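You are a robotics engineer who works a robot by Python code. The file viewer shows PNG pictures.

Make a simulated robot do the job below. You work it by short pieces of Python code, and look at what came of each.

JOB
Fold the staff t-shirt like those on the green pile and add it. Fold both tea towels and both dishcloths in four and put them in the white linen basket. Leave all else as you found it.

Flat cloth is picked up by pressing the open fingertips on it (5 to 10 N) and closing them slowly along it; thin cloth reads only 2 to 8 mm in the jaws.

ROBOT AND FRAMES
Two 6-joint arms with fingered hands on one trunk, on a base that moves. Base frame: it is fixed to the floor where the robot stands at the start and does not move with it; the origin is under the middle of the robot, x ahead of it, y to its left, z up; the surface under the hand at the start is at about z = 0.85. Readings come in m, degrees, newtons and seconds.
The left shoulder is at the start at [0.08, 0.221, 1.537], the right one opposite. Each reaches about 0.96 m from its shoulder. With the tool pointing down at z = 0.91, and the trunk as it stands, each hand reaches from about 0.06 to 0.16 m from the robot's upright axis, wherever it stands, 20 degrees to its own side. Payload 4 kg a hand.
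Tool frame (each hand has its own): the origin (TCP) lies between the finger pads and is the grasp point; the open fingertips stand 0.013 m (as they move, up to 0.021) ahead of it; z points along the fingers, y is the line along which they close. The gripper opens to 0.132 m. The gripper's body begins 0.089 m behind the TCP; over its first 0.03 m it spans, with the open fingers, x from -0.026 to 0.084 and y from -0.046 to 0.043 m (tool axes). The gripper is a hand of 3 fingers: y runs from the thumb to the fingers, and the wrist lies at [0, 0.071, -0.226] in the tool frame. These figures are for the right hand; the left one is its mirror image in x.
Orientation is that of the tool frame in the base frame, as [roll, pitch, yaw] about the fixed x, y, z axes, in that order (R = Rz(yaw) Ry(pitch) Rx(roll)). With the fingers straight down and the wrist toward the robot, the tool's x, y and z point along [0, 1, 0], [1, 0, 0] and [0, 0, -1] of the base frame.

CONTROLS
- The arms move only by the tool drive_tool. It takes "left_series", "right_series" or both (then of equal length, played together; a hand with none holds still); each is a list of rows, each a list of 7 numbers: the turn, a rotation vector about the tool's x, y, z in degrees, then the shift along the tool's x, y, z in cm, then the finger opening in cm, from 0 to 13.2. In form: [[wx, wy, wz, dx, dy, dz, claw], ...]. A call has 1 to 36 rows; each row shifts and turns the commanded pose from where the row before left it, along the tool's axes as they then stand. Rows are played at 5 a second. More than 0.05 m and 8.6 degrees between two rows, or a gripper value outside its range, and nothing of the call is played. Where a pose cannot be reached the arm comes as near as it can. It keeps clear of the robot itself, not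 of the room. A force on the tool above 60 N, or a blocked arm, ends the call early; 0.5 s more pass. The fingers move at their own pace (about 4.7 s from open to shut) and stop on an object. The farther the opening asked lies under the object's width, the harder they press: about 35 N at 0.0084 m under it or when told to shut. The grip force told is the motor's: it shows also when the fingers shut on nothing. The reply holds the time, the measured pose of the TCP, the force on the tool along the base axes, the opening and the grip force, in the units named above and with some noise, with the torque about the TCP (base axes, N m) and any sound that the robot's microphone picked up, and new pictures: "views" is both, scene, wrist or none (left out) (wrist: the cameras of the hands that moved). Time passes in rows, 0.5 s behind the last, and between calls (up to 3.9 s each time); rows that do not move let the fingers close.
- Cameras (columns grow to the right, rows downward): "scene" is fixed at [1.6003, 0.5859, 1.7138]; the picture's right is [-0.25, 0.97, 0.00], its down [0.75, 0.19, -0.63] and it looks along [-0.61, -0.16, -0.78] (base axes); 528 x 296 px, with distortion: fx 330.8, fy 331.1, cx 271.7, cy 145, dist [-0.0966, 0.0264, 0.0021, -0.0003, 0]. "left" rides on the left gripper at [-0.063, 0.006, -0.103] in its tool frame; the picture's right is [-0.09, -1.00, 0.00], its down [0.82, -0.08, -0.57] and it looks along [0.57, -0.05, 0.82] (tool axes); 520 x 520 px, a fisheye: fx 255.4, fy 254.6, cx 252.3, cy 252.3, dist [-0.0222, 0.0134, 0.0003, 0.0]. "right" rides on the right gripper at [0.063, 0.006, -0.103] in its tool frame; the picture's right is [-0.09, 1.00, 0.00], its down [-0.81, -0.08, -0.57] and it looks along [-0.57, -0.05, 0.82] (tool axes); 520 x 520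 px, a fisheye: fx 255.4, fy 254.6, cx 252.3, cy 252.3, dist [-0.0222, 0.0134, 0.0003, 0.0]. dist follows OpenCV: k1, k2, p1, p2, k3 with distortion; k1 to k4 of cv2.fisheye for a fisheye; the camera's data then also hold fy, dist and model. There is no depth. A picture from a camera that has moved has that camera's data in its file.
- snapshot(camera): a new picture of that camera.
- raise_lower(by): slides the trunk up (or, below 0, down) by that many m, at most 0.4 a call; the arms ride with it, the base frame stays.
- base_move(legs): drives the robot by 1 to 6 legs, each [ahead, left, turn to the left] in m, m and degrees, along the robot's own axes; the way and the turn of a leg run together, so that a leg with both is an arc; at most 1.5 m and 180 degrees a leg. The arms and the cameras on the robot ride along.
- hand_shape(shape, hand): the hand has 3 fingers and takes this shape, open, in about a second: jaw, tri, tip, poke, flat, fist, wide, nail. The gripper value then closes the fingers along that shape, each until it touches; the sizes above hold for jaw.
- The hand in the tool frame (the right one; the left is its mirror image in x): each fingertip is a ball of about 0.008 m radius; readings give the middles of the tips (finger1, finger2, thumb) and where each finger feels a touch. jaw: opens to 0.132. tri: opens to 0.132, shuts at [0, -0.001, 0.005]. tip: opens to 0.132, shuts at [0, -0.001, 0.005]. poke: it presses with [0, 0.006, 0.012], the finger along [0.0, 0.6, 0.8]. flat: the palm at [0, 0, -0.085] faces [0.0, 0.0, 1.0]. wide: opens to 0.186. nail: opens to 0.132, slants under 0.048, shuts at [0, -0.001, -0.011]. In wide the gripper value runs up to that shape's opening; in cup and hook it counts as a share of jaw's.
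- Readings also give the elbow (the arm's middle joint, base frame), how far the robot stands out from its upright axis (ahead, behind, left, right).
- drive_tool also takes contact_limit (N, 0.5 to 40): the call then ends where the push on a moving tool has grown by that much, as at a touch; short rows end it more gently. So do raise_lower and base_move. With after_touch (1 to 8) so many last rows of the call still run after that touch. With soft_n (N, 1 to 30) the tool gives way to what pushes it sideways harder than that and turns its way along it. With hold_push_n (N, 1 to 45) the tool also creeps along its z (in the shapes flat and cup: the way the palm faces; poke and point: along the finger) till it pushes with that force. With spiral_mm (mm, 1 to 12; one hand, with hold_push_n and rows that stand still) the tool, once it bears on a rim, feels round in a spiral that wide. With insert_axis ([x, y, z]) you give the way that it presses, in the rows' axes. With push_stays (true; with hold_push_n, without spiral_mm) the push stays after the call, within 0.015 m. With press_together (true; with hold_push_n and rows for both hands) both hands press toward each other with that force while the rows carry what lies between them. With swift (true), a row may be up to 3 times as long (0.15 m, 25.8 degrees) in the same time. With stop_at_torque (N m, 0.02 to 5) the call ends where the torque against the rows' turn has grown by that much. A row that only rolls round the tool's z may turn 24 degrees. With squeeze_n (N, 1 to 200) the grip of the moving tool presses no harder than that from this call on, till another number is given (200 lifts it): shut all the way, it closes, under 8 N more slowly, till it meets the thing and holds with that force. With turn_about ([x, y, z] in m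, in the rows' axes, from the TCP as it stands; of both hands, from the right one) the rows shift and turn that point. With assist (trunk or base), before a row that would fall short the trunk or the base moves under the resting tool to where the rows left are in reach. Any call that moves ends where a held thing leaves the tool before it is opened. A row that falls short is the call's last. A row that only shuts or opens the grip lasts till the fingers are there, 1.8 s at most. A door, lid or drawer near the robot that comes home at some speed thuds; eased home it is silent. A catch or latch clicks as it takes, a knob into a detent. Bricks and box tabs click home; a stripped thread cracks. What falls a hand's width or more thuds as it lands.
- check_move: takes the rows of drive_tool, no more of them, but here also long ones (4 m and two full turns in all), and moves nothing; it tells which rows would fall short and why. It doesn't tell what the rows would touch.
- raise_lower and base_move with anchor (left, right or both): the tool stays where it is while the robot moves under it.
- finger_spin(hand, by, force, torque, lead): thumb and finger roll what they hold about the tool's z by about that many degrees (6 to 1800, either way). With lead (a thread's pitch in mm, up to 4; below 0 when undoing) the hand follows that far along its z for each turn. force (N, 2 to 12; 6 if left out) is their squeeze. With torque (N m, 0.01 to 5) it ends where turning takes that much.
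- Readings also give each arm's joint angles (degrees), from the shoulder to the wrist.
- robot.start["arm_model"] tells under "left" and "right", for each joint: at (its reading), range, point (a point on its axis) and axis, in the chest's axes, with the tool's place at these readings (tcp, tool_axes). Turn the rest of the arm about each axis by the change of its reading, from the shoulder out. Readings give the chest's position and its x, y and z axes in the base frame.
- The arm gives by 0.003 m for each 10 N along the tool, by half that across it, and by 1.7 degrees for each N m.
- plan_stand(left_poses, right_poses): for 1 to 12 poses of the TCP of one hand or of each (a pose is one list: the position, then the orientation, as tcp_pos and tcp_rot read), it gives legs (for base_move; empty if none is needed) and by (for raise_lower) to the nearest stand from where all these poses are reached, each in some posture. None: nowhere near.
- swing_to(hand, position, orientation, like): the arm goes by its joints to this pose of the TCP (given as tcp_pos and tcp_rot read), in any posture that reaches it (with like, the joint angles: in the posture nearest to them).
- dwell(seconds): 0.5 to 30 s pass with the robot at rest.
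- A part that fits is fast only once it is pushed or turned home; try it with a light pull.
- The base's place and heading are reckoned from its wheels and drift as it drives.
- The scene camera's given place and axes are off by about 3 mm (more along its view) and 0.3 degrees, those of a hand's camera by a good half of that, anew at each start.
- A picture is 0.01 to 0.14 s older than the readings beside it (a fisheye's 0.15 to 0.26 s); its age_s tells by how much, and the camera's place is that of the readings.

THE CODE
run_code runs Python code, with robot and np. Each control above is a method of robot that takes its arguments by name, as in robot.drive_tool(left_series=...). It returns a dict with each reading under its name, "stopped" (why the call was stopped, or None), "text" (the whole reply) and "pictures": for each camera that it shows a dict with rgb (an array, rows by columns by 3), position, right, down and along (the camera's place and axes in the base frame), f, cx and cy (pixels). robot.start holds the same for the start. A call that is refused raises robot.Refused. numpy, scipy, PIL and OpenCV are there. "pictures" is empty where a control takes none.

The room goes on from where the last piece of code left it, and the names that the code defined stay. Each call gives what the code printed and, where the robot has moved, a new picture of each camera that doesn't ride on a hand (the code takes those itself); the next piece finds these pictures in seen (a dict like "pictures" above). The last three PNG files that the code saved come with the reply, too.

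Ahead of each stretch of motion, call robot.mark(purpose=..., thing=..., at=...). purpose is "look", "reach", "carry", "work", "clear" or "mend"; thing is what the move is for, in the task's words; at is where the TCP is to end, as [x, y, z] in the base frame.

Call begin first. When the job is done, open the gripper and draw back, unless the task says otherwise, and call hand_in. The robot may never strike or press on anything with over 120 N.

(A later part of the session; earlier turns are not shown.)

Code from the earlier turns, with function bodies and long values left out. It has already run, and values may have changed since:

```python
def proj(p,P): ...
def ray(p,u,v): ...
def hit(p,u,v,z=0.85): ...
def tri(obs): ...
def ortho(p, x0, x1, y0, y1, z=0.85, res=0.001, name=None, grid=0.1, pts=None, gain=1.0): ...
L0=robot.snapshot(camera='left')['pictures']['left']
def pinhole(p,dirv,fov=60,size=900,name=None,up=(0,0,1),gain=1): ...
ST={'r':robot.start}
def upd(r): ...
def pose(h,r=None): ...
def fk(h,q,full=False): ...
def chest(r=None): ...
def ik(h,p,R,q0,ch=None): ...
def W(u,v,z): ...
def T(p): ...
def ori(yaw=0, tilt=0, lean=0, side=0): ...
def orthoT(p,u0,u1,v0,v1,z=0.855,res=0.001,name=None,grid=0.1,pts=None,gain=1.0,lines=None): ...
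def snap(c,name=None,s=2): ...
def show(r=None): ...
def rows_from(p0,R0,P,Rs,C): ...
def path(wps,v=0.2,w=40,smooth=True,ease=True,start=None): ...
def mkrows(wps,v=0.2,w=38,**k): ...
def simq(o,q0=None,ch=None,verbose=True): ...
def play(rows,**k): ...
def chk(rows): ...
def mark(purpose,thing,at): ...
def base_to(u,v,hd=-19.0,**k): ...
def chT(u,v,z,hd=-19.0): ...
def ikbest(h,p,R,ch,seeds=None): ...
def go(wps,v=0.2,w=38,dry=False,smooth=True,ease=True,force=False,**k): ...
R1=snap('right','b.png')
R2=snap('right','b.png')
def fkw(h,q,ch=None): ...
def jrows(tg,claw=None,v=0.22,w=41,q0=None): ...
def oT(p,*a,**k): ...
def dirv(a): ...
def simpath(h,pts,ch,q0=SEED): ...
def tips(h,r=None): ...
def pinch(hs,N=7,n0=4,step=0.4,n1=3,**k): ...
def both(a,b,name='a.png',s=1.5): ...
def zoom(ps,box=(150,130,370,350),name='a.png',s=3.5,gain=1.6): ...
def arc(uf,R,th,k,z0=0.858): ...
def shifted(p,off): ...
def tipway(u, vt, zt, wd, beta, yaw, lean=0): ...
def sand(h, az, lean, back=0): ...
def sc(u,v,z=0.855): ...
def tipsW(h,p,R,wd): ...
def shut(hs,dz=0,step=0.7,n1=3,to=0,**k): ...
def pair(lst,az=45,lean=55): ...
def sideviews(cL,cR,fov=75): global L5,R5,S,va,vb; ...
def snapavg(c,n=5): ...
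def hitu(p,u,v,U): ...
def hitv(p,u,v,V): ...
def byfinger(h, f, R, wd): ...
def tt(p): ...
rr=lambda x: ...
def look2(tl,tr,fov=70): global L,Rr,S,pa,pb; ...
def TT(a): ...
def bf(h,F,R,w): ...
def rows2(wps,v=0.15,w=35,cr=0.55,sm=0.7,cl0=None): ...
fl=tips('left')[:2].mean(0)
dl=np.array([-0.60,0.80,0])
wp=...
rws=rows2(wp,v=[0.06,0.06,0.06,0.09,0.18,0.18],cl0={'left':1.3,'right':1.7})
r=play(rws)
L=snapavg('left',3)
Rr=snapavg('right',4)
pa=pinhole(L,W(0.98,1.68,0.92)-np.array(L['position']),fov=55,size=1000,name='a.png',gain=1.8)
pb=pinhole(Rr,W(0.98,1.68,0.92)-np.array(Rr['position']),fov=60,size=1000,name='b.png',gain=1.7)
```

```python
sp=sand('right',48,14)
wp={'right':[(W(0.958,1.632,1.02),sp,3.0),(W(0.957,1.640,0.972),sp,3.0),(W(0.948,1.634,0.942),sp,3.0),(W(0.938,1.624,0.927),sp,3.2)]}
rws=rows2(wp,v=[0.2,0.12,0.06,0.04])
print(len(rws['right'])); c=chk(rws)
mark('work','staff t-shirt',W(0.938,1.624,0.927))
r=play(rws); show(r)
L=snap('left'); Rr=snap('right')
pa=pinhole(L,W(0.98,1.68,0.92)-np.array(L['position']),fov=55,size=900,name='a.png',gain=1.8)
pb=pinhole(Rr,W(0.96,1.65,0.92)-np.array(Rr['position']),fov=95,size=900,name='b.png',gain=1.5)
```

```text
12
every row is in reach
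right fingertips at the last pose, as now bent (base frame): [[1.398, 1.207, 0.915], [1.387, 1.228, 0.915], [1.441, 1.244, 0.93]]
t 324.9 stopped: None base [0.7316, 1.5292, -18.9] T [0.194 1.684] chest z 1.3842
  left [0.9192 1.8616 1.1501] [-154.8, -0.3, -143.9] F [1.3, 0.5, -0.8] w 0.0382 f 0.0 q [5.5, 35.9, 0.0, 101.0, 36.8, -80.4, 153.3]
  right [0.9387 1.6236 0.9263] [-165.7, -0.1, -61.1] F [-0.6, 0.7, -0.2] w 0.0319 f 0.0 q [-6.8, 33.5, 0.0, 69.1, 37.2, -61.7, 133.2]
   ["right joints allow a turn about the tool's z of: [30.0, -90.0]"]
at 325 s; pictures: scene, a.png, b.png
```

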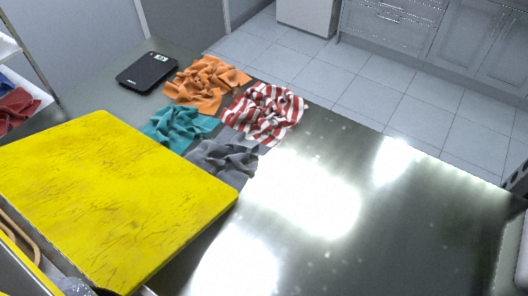

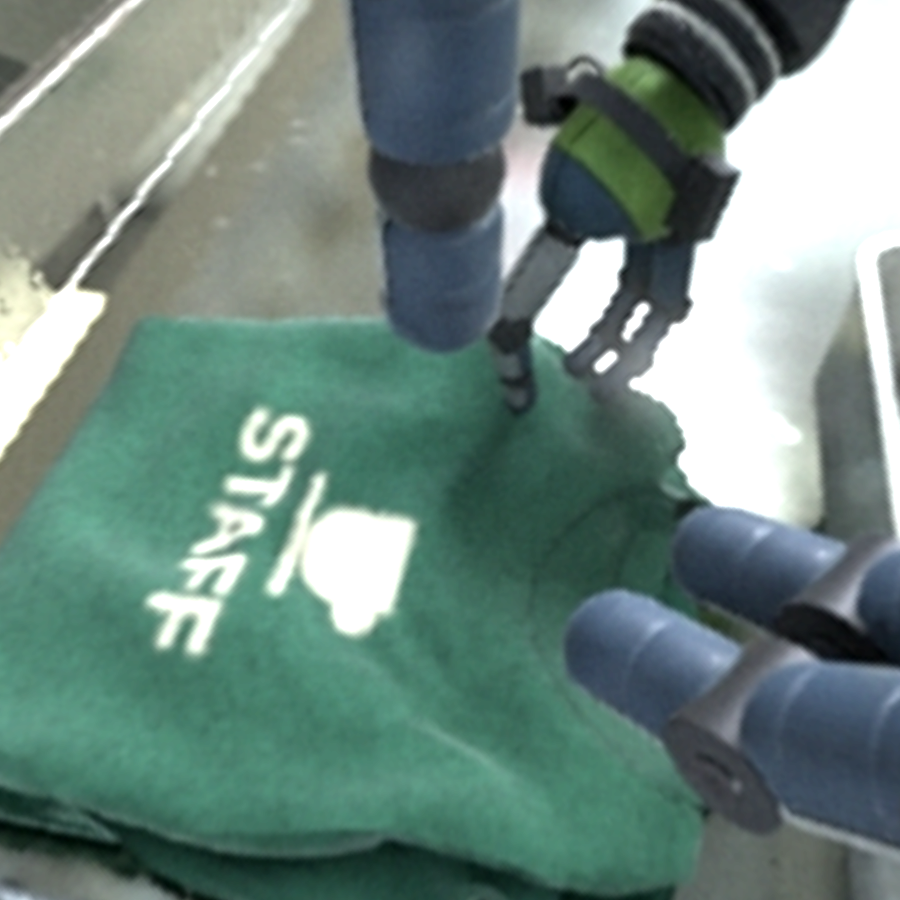

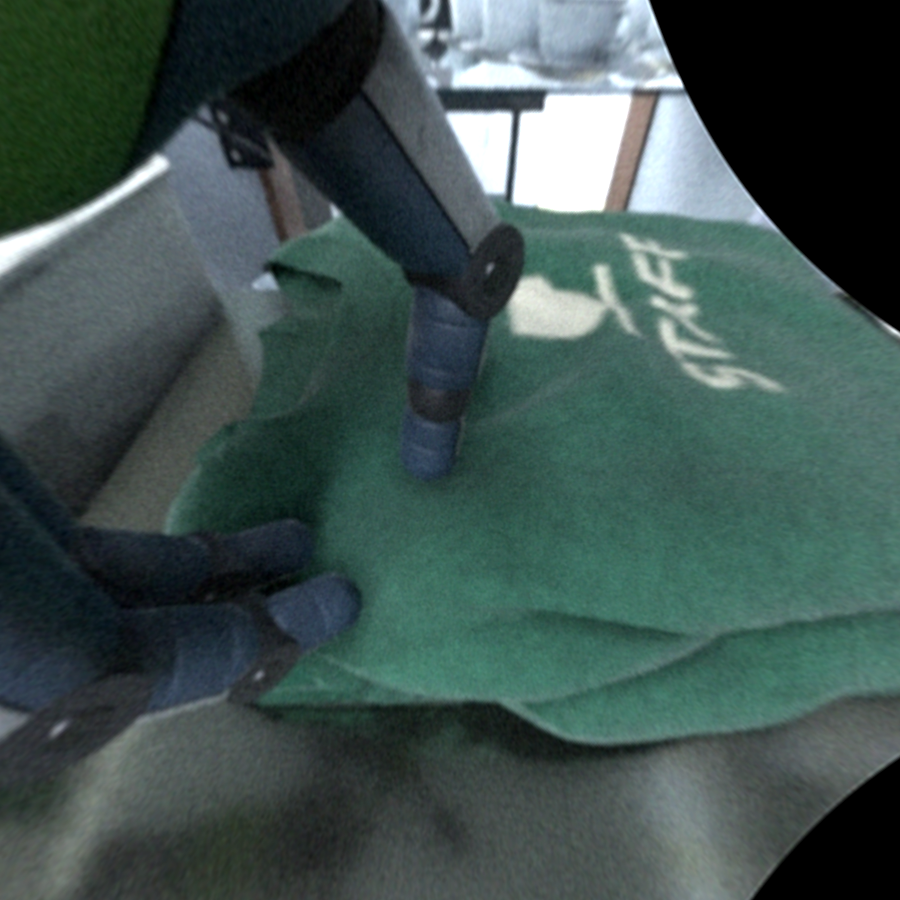

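```python
S=snapavg('scene',10); Sclear=S
orthoT(S,0.42,1.02,0.08,0.80,z=0.865,res=0.0006,name='o.png',grid=0.05)
pS=pinhole(S,W(0.72,0.45,0.86)-np.array(S['position']),fov=34,size=1200,name='c.png',gain=1.1)
```

```text
at 327 s; pictures: o.png, c.png
```

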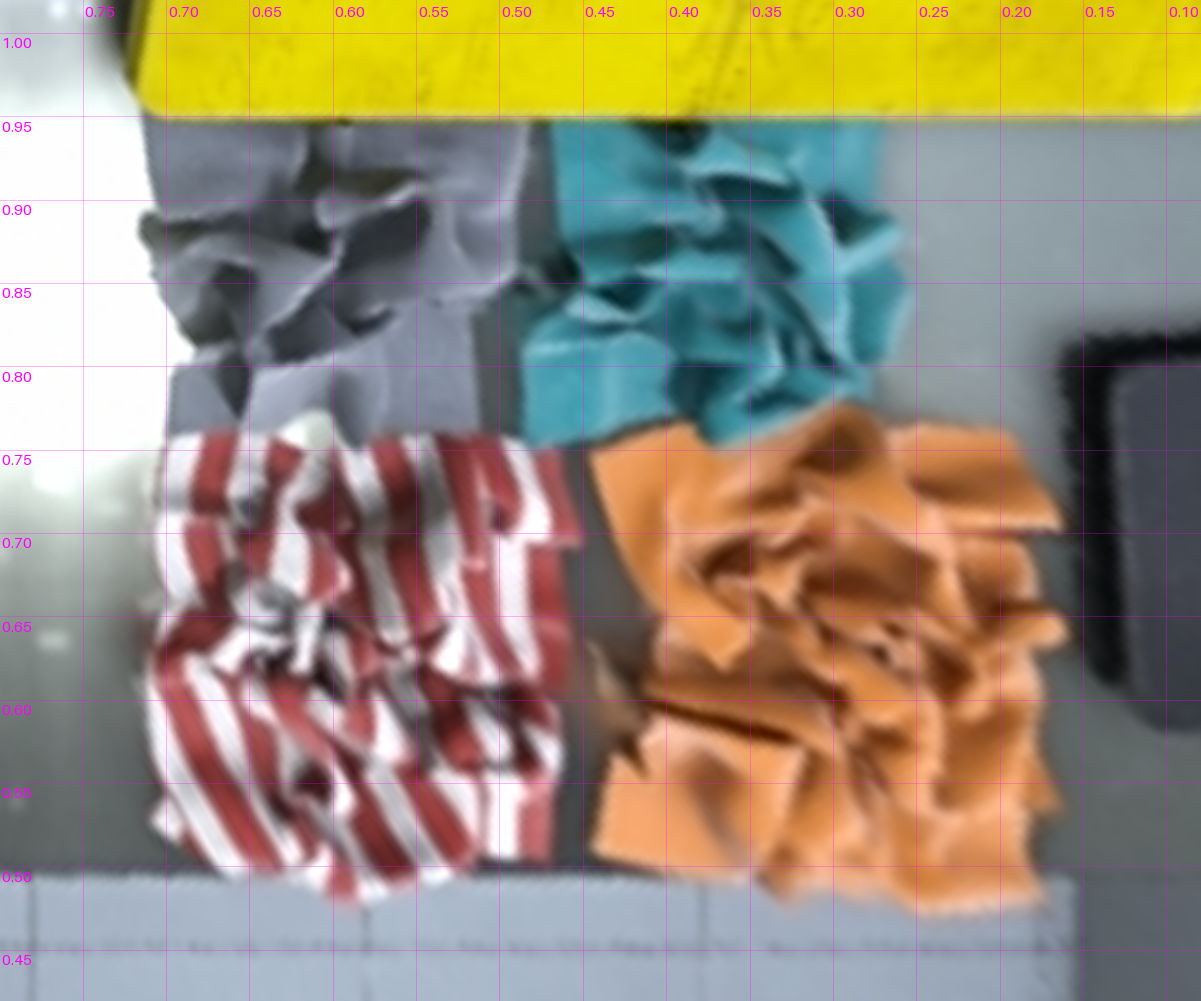

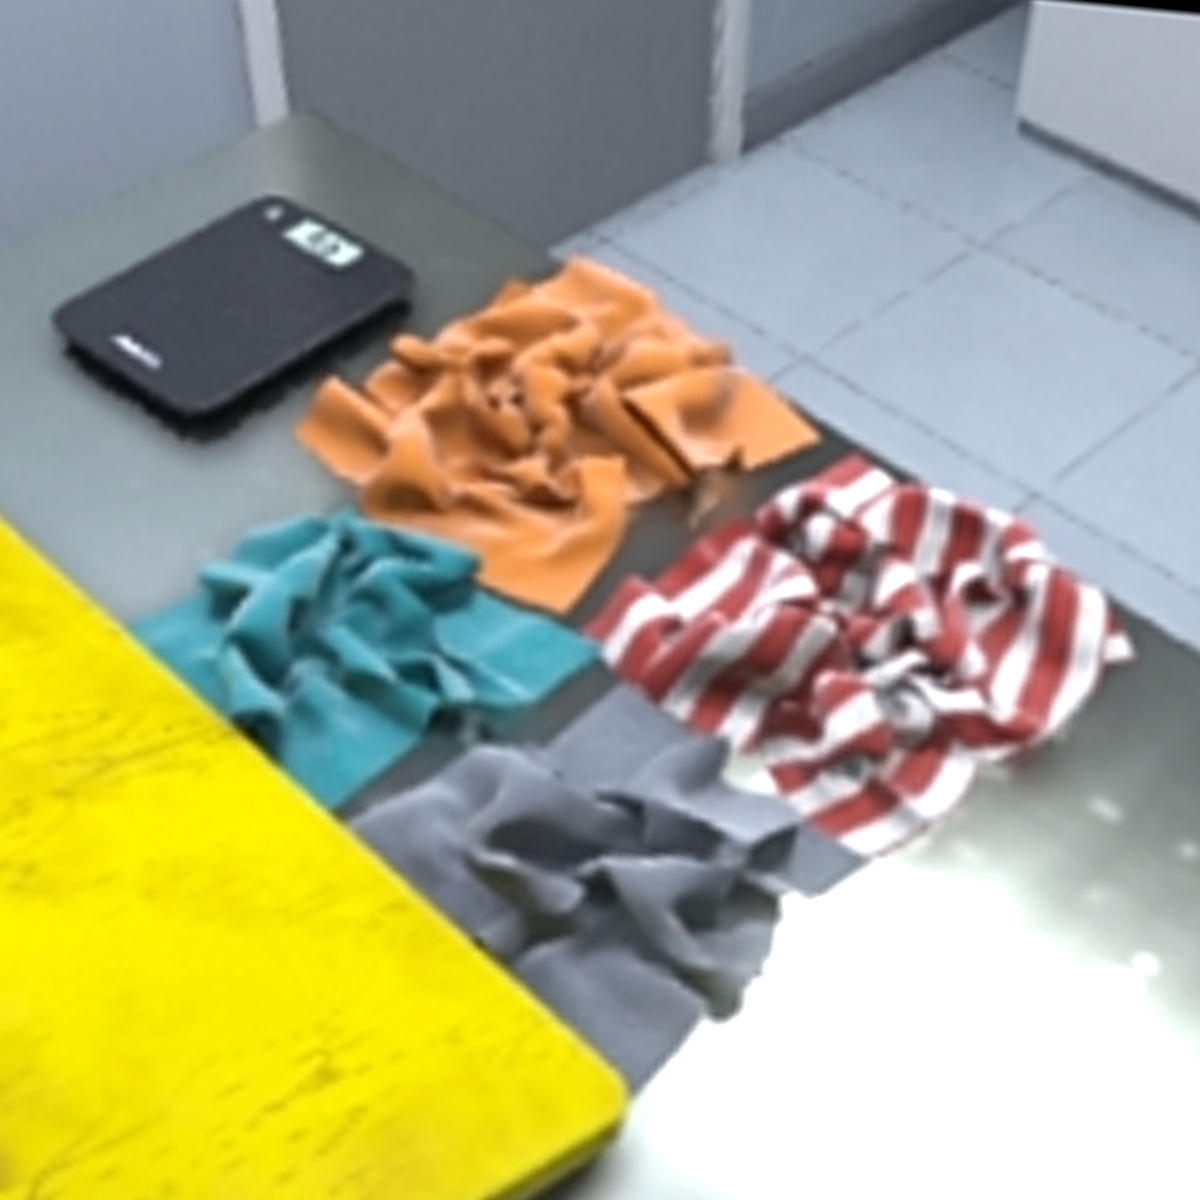

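```python
orthoT(L0,0.42,1.02,0.08,0.80,z=0.862,res=0.0006,name='a.png',grid=0.05)
orthoT(R2,0.42,1.02,0.08,0.80,z=0.862,res=0.0006,name='b.png',grid=0.05)
orthoT(R1,0.42,1.02,0.08,0.80,z=0.862,res=0.0006,name='c.png',grid=0.05)
```

```text
at 327 s; pictures: a.png, b.png, c.png
```

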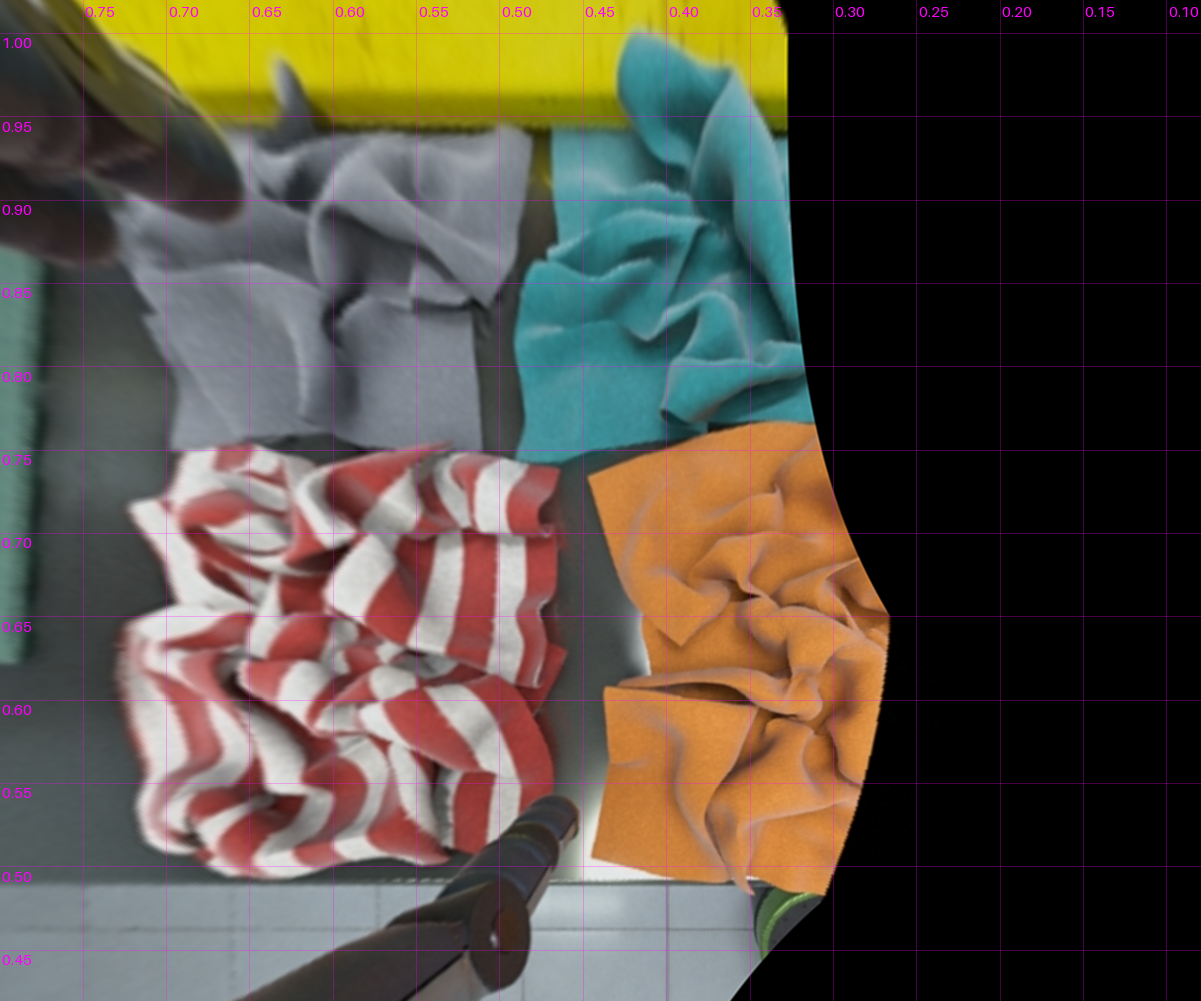

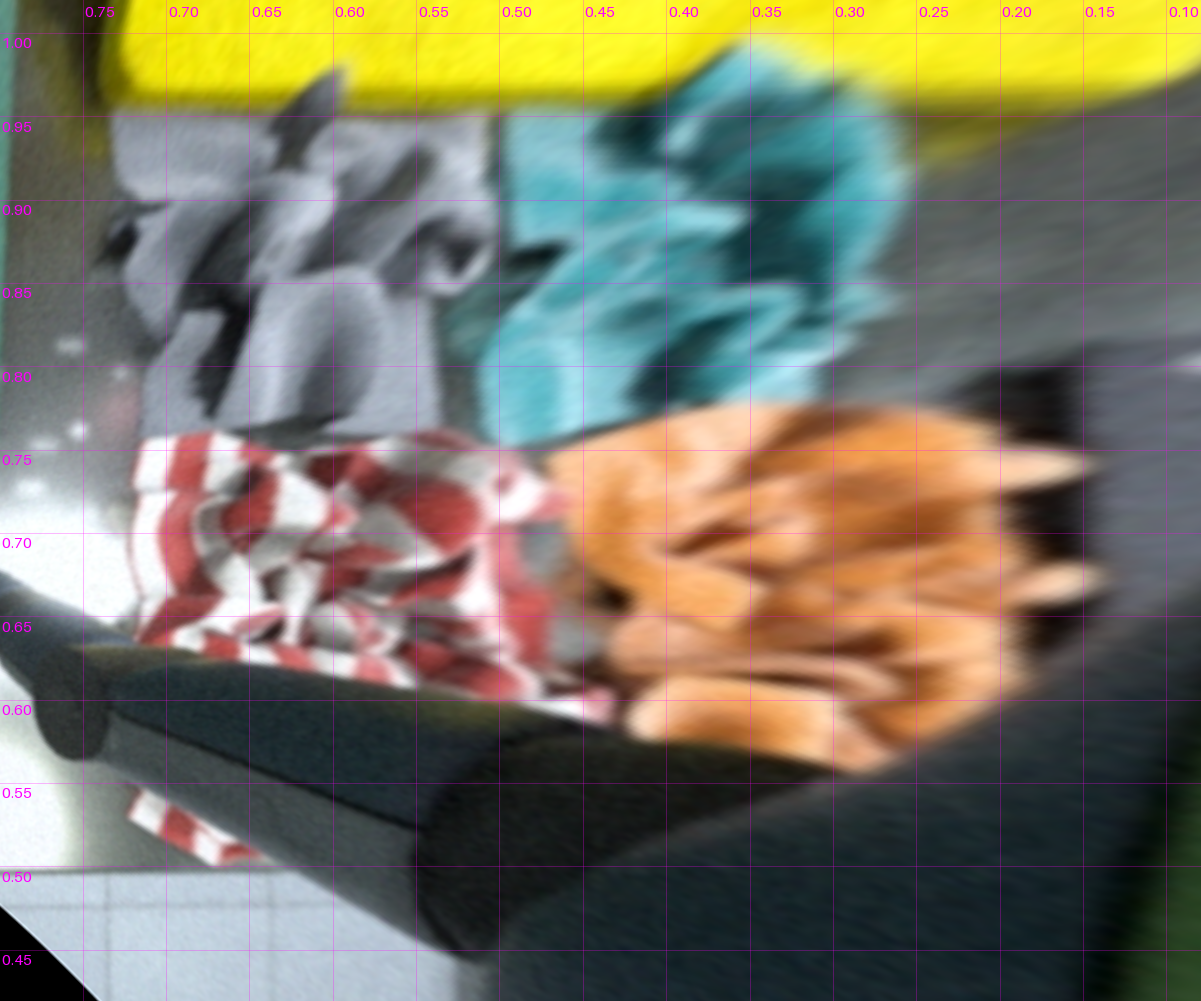

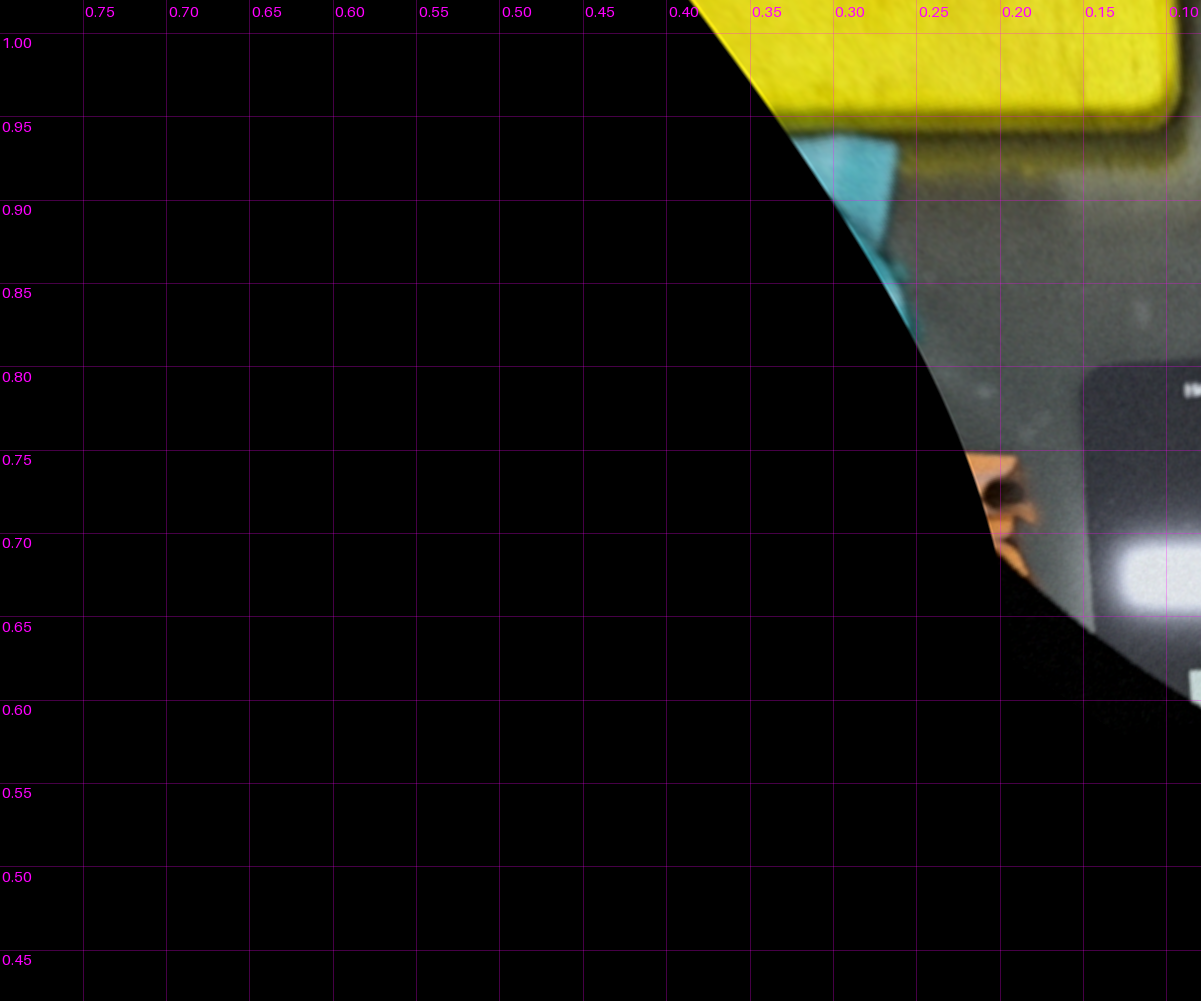

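```python
qL=ST['r']['left_joint angles']; qR=ST['r']['right_joint angles']
for bu,bv,cz in [(0.12,0.80,1.384),(0.12,0.80,1.45)]:
    ch=chT(bu,bv,cz); print('base',bu,bv,cz)
    simpath('left',[(W(0.725,0.675,1.08),ori(60)),(W(0.725,0.675,0.863),ori(50)),(W(0.80,0.95,1.2),ori(60,0,20)),(W(0.88,1.13,1.36),ori(75,0,45)),(W(0.72,1.13,1.22),ori(75,0,25)),(W(0.58,1.13,1.11),ori(75,0,10)),(W(0.70,1.13,0.99),ori(75)),(W(0.80,1.13,0.87),ori(75))],ch,qL)
    simpath('right',[(W(0.72,0.49,1.08),ori(-75)),(W(0.72,0.49,0.863),ori(-70)),(W(0.80,0.68,1.2),ori(-70,0,20)),(W(0.88,0.81,1.36),ori(-70,0,45)),(W(0.72,0.81,1.22),ori(-70,0,25)),(W(0.58,0.81,1.11),ori(-70,0,10)),(W(0.70,0.81,0.99),ori(-60)),(W(0.80,0.81,0.87),ori(-60))],ch,qR)
```

```text
base 0.12 0.8 1.384
   left [0.725, 0.675, 1.08] [-27, 51, 0, 67, 44, -113, 107] 0.0
   left [0.725, 0.675, 0.863] [-27, 50, 0, 32, 39, -92, 75] 0.0
   left [0.8, 0.95, 1.2] [1, 44, 0, 97, 50, -115, 91] 0.0672
   left [0.88, 1.13, 1.36] [18, 64, 0, 84, 54, -115, 80] 0.0076
   left [0.72, 1.13, 1.22] [25, 34, 0, 116, 66, -115, 97] 0.0769
   left [0.58, 1.13, 1.11] [28, 6, 0, 136, 59, -115, 93] 0.1165
   left [0.7, 1.13, 0.99] [19, 24, 0, 93, 45, -115, 85] 0.0715
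   left [0.8, 1.13, 0.87] [16, 51, 0, 32, 34, -103, 61] 0.0
   right [0.72, 0.49, 1.08] [18, 30, 0, 98, 54, -115, 98] 0.0931
   right [0.72, 0.49, 0.863] [16, 31, 0, 65, 36, -115, 66] 0.0123
   right [0.8, 0.68, 1.2] [-3, 46, 0, 96, 48, -115, 101] 0.0392
   right [0.88, 0.81, 1.36] [-17, 65, 0, 83, 29, -108, 91] 0.0
   right [0.72, 0.81, 1.22] [-19, 41, 0, 111, 40, -115, 112] 0.0325
   right [0.58, 0.81, 1.11] [-23, 19, 0, 127, 46, -115, 124] 0.0401
   right [0.7, 0.81, 0.99] [-17, 33, 0, 83, 45, -115, 99] 0.0118
   right [0.8, 0.81, 0.87] [-15, 60, 0, 12, 39, -86, 67] 0.0015
base 0.12 0.8 1.45
   left [0.725, 0.675, 1.08] [-27, 47, 0, 63, 42, -108, 101] 0.0
   left [0.725, 0.675, 0.863] [-27, 54, 0, 12, 40, -78, 64] 0.0133
   left [0.8, 0.95, 1.2] [0, 39, 0, 95, 44, -115, 85] 0.0479
   left [0.88, 1.13, 1.36] [18, 57, 0, 87, 52, -114, 76] 0.0
   left [0.72, 1.13, 1.22] [23, 28, 0, 115, 58, -115, 88] 0.062
   left [0.58, 1.13, 1.11] [25, 1, 0, 131, 49, -115, 83] 0.094
   left [0.7, 1.13, 0.99] [18, 25, 0, 83, 40, -115, 77] 0.0439
   left [0.8, 1.13, 0.87] [16, 55, 0, 12, 33, -88, 52] 0.0124
   right [0.72, 0.49, 1.08] [17, 28, 0, 91, 47, -115, 89] 0.0708
   right [0.72, 0.49, 0.863] [16, 32, 0, 53, 33, -108, 58] 0.0
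   right [0.8, 0.68, 1.2] [-3, 41, 0, 94, 44, -115, 95] 0.0197
   right [0.88, 0.81, 1.36] [-17, 57, 0, 87, 29, -104, 89] 0.0
   right [0.72, 0.81, 1.22] [-20, 36, 0, 109, 36, -115, 107] 0.0099
   right [0.58, 0.81, 1.11] [-24, 16, 0, 122, 41, -115, 117] 0.0133
   right [0.7, 0.81, 0.99] [-17, 31, 0, 75, 42, -111, 92] 0.0
   right [0.8, 0.81, 0.87] [-15, 55, 0, 12, 39, -78, 63] 0.0212
at 327 s; pictures: none, as the robot has not moved
```

```python
wp={'right':[(W(0.936,1.620,0.975),sp,3.2),(W(0.86,1.56,1.05),sand('right',46,22),3.2),(W(0.69,1.49,1.06),sand('right',45,28),3.2)]}
mark('clear','staff t-shirt',W(0.69,1.49,1.06))
r=go(wp,v=0.2)
L=snapavg('left',2); Rr=snapavg('right',2)
pa=pinhole(L,W(1.0,1.70,0.92)-np.array(L['position']),fov=62,size=900,name='a.png',gain=1.7)
pb=pinhole(Rr,W(1.0,1.70,0.92)-np.array(Rr['position']),fov=55,size=900,name='b.png',gain=1.5)
```

```text
t 329.8 stopped: None base [0.7316, 1.5292, -18.9] T [0.194 1.684] chest z 1.3842
  left [0.9195 1.8613 1.1499] [-154.9, -0.2, -143.9] F [1.3, 0.3, -1.3] w 0.0382 f 0.2 q [5.5, 36.0, 0.0, 100.6, 36.8, -80.2, 153.2]
  right [0.6906 1.4892 1.0612] [-152.3, -0.2, -63.6] F [0.1, 0.4, -1.3] w 0.0326 f 0.0 q [17.3, 0.8, 0.0, 135.1, 55.3, -88.5, 141.6]
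   ["right joints allow a turn about the tool's z of: [30.0, -50.0]"]
at 330 s; pictures: scene, a.png, b.png
```

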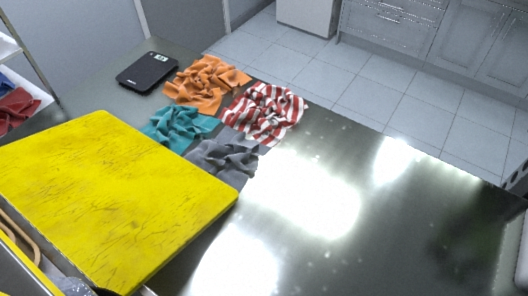

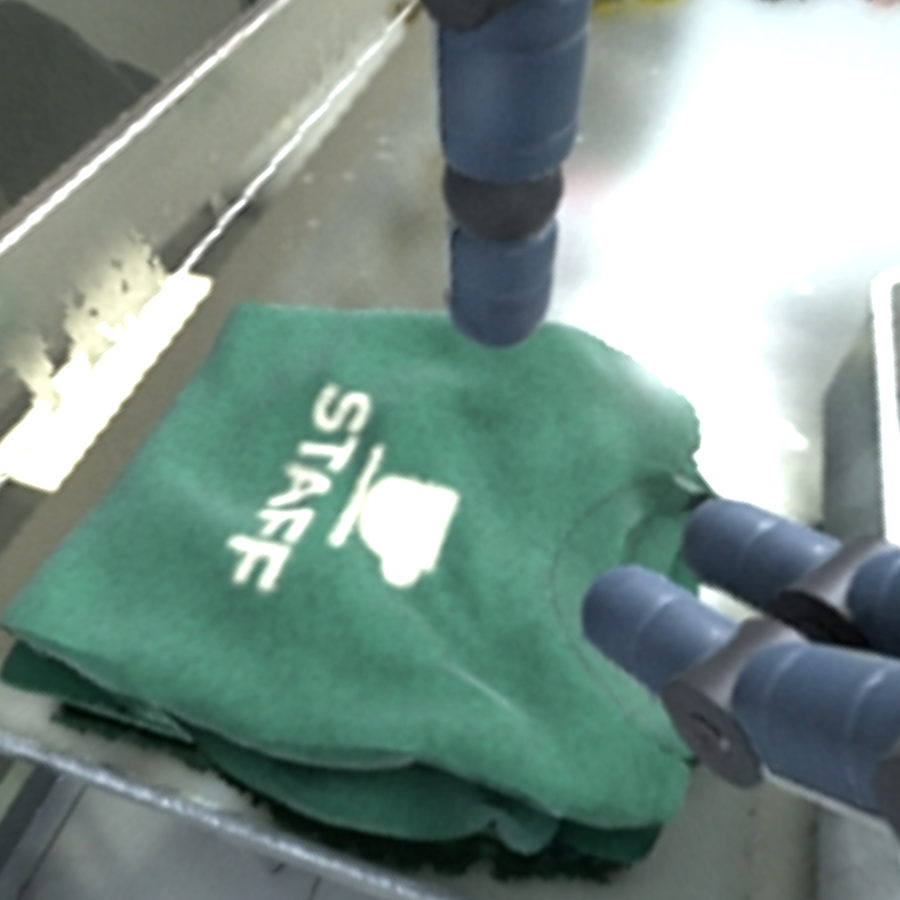

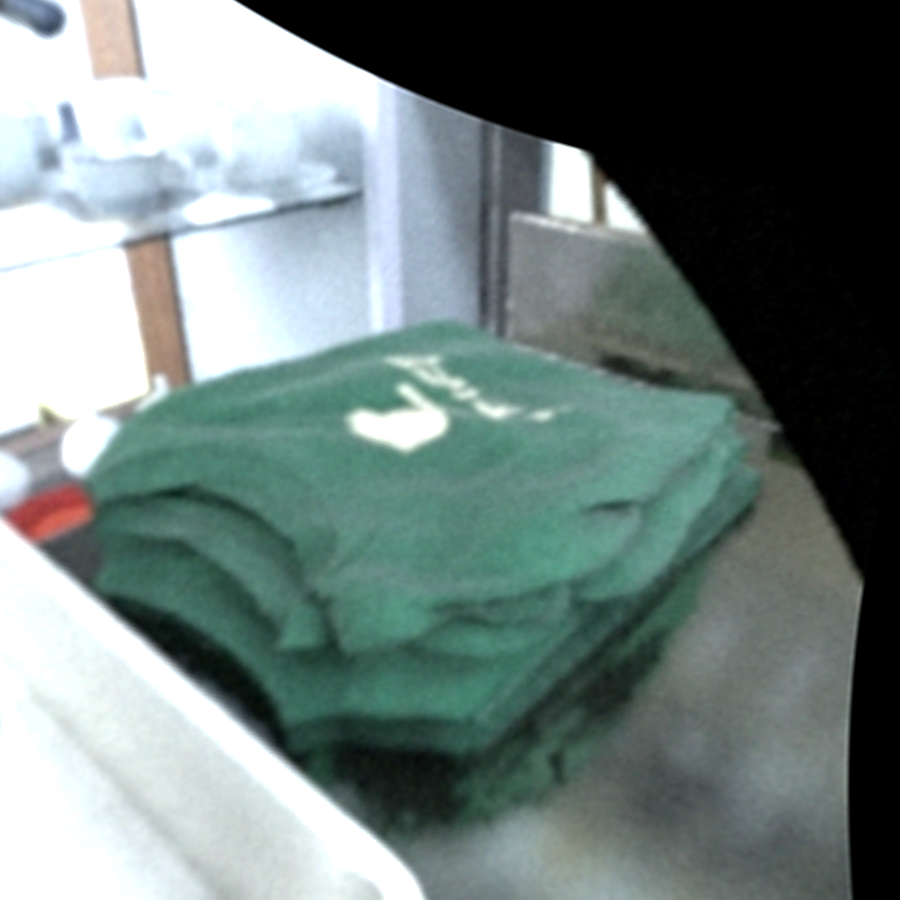

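```python
wp={'left':[(W(0.80,1.81,1.13),sand('left',-41,27),3.4),(W(0.695,1.765,1.06),sand('left',-45,28),3.2)]}
mark('clear','staff t-shirt',W(0.695,1.765,1.06))
r=go(wp,v=0.22)
L=snapavg('left',2); Rr=snapavg('right',2); LB,RB=L,Rr
both(L,Rr,'lr.png')
orthoT(L,0.42,0.9,1.40,1.92,z=0.96,res=0.0007,name='a.png',grid=0.05)
orthoT(Rr,0.42,0.9,1.40,1.92,z=0.96,res=0.0007,name='b.png',grid=0.05)
```

```text
t 332.0 stopped: None base [0.7316, 1.5292, -18.9] T [0.194 1.684] chest z 1.3842
  left [0.6947 1.7646 1.0593] [-152.0, 0.1, -154.0] F [1.4, 1.2, -1.1] w 0.0331 f 0.0 q [-3.9, -0.8, 0.0, 136.3, 38.8, -77.0, 151.6]
  right [0.6911 1.4888 1.0612] [-152.4, -0.1, -63.5] F [0.4, 0.8, -1.6] w 0.0326 f 0.0 q [17.3, 1.0, 0.0, 134.8, 55.2, -88.6, 141.6]
   ["left joints allow a turn about the tool's z of: [60.0, -10.0]"]
at 332 s; pictures: scene, lr.png, a.png, b.png
```

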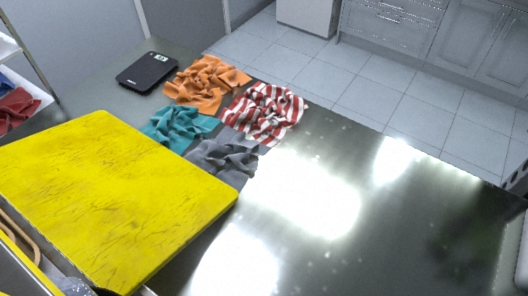

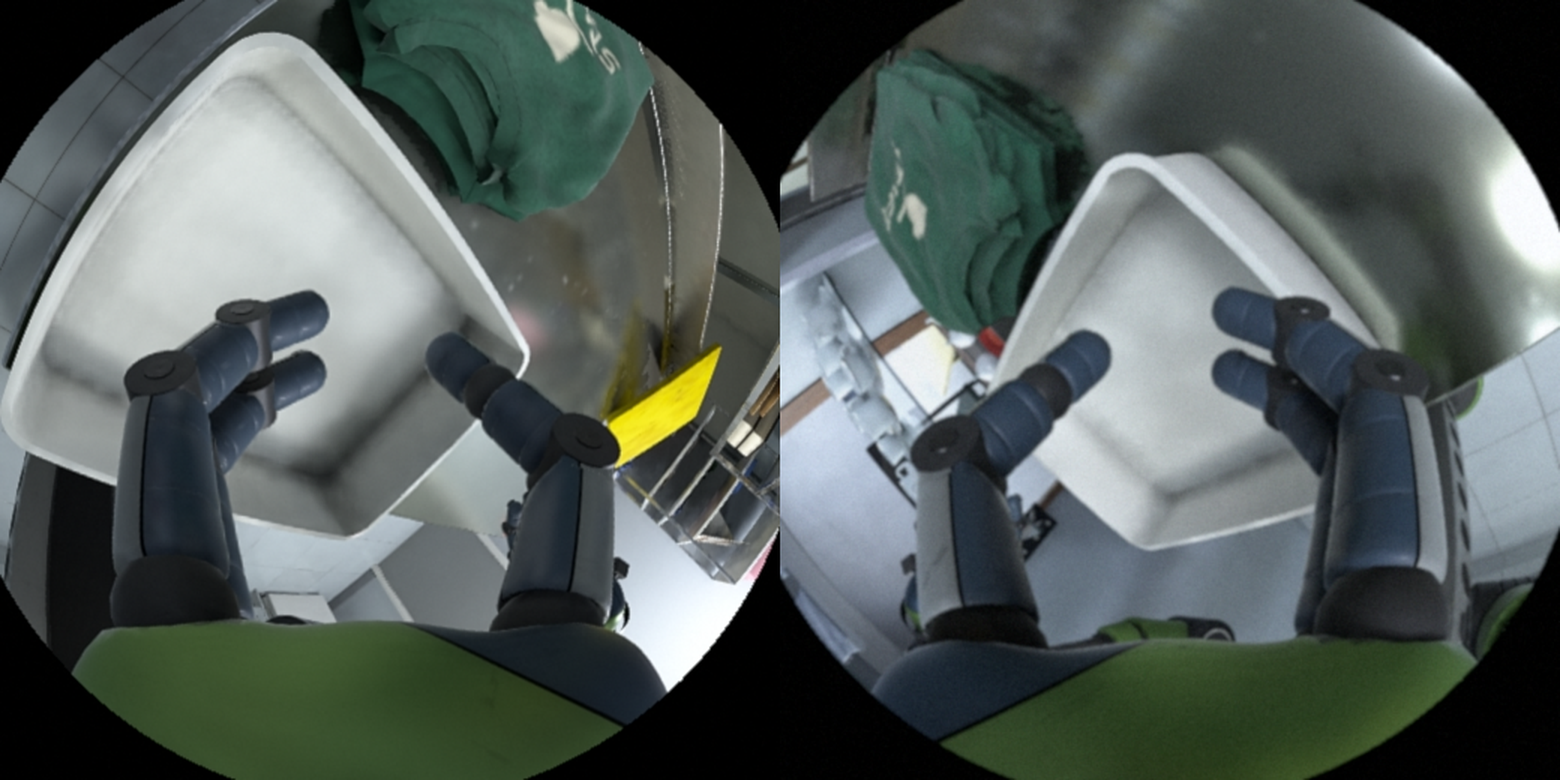

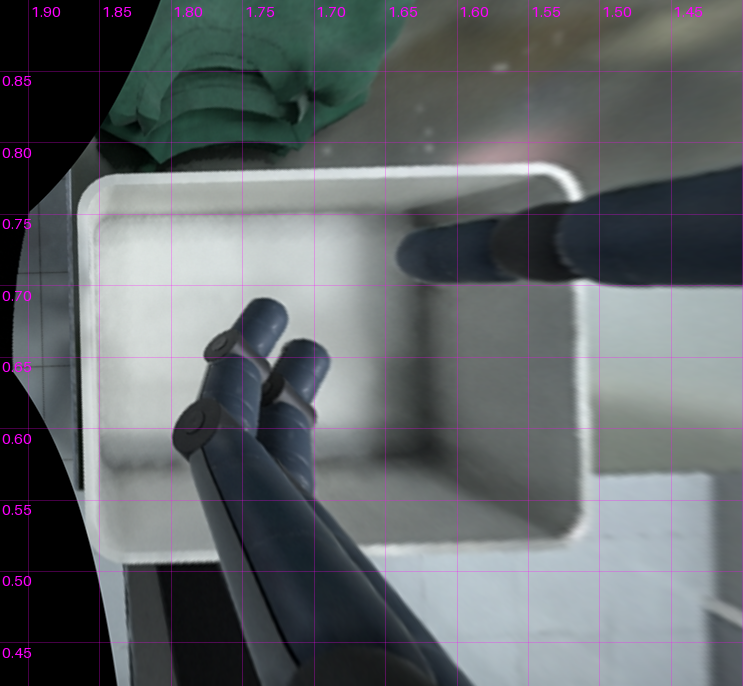

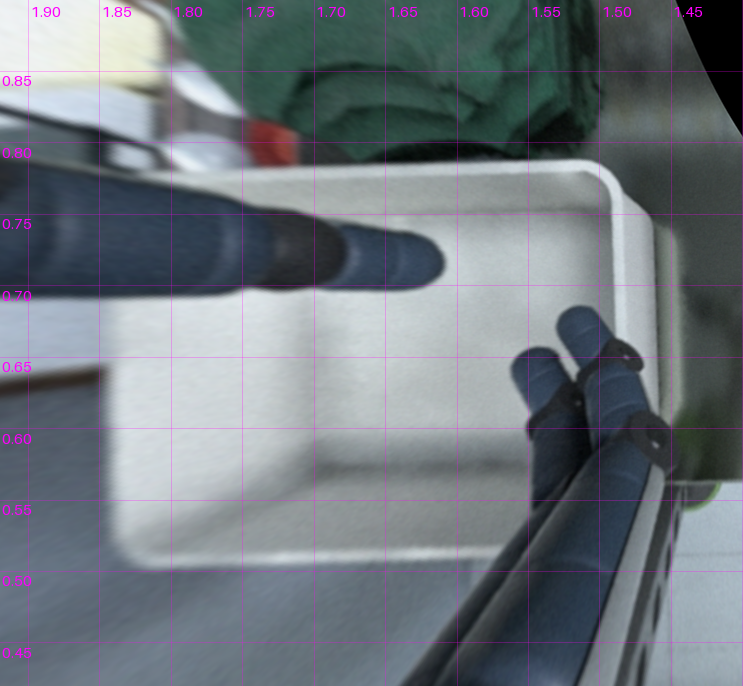

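```python
mark('reach','red and white tea towel',W(0.53,0.60,1.06))
r=base_to(0.03,0.66)
L=snapavg('left',2); Rr=snapavg('right',3); S=snapavg('scene',2)
pa=pinhole(L,W(0.58,0.63,0.86)-np.array(L['position']),fov=60,size=1000,name='a.png',gain=1.1)
pb=pinhole(Rr,W(0.58,0.52,0.86)-np.array(Rr['position']),fov=60,size=1000,name='b.png',gain=1.1)
print(tt(L['position']),tt(Rr['position']))
```

```text
t 337.6 stopped: None base [0.244, 0.6188, -18.1] T [0.029 0.665] chest z 1.3842
  left [0.5272 0.7534 1.0595] [-152.0, 0.0, -153.2] F [1.4, 0.9, -1.4] w 0.0331 f 0.1 q [-3.8, -0.7, 0.0, 136.2, 38.8, -77.1, 151.7]
  right [0.5265 0.4774 1.0614] [-152.4, -0.2, -62.9] F [0.7, 0.3, -1.6] w 0.0326 f 0.1 q [17.3, 1.0, 0.0, 134.9, 55.2, -88.6, 141.6]
[0.533 0.835 1.147] [0.534 0.396 1.149]
at 338 s; pictures: scene, a.png, b.png
```

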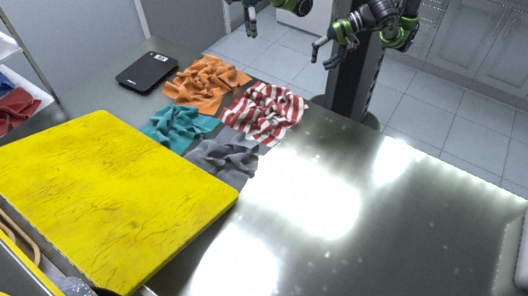

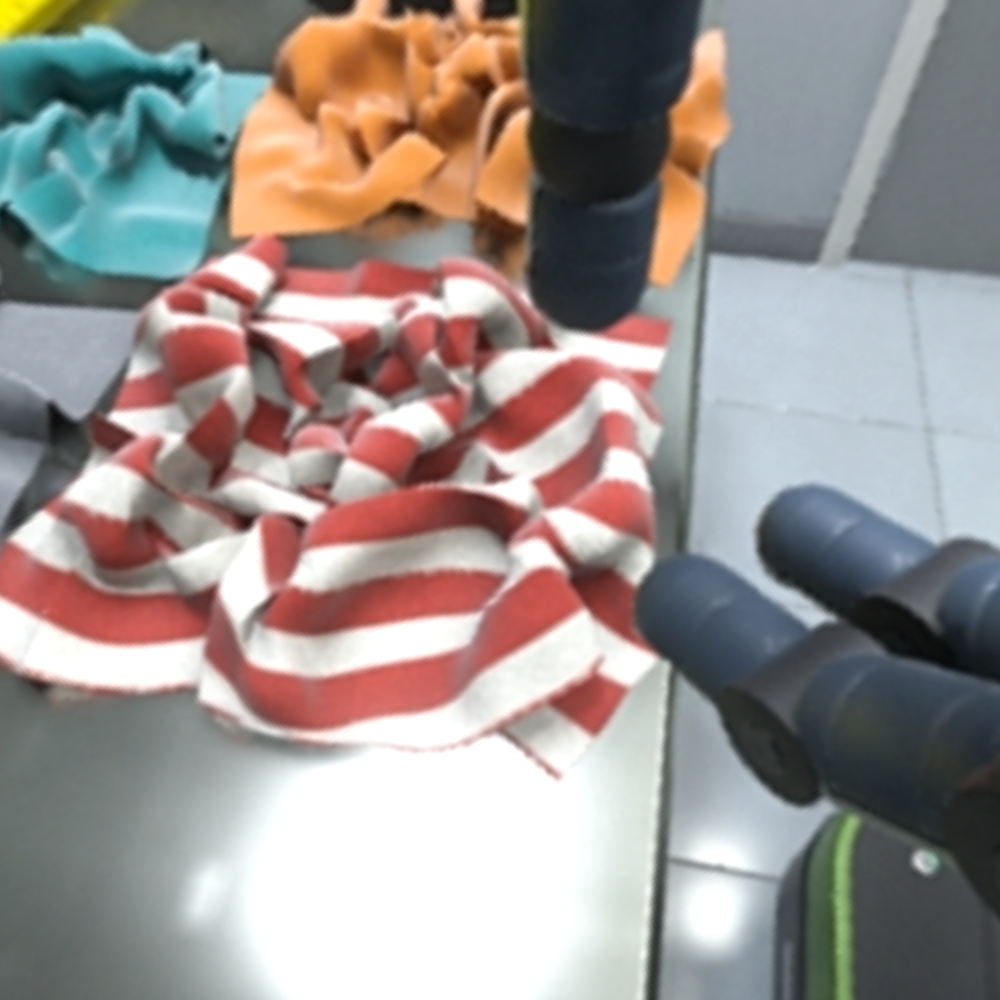

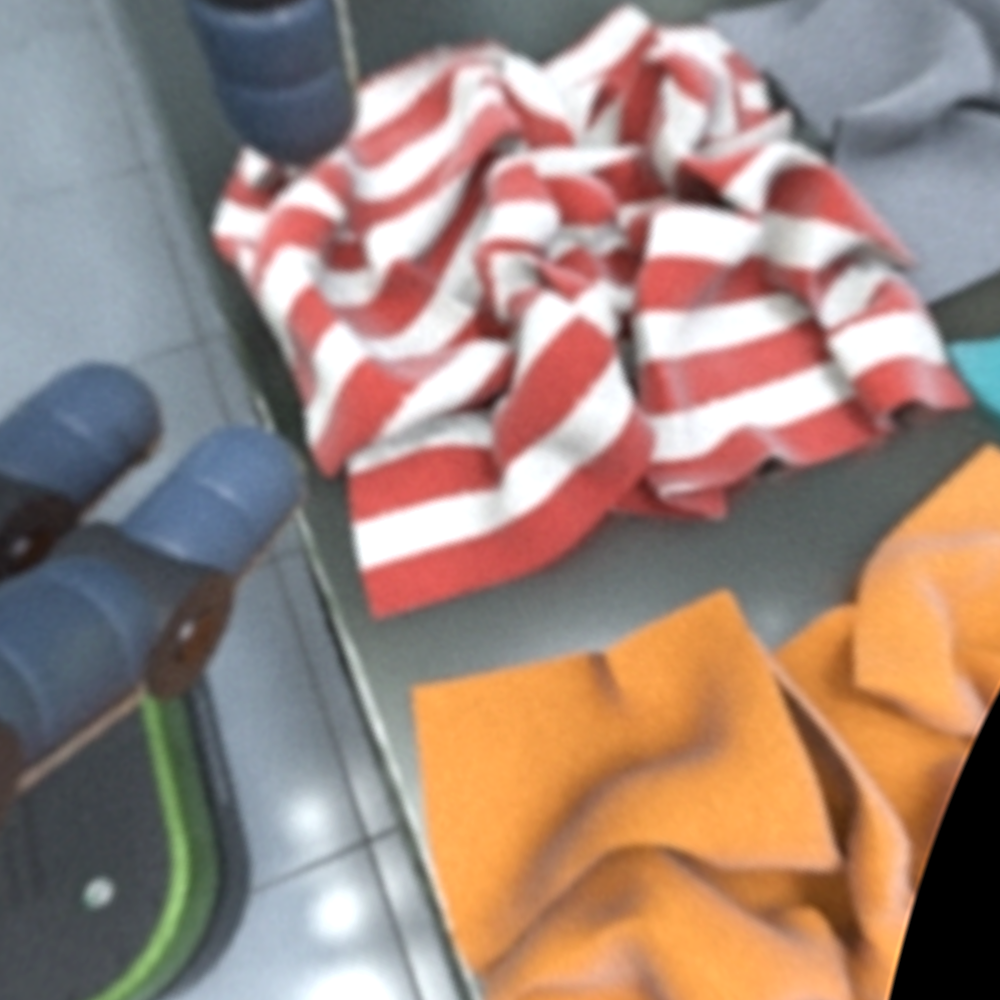

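```python
orthoT(L,0.44,0.66,0.56,0.80,z=0.853,res=0.00025,name='a.png',grid=0.02)
orthoT(Rr,0.44,0.66,0.38,0.62,z=0.853,res=0.00025,name='b.png',grid=0.02)
for a,b in [((668,321),(375,616))]:
    p,e=tri([(pa,*a),(pb,*b)]); print(tt(p),e)
print(tt(hit(pa,560,777,0.852)),tt(hit(pa,600,660,0.86)),tt(hit(pa,500,735,0.853)), 'edge',tt(hit(pa,660,800,0.85)),tt(hit(pa,690,500,0.85)),tt(hit(pb,345,640,0.85)))
```

```text
[0.524 0.497 0.851] [array([0.6, 0.1]), array([ 0.9, -0.3])]
[0.535 0.734 0.852] [0.529 0.692 0.86 ] [0.558 0.725 0.853] edge [0.501 0.734 0.85 ] [0.503 0.605 0.85 ] [0.511 0.492 0.85 ]
at 338 s; pictures: a.png, b.png
```

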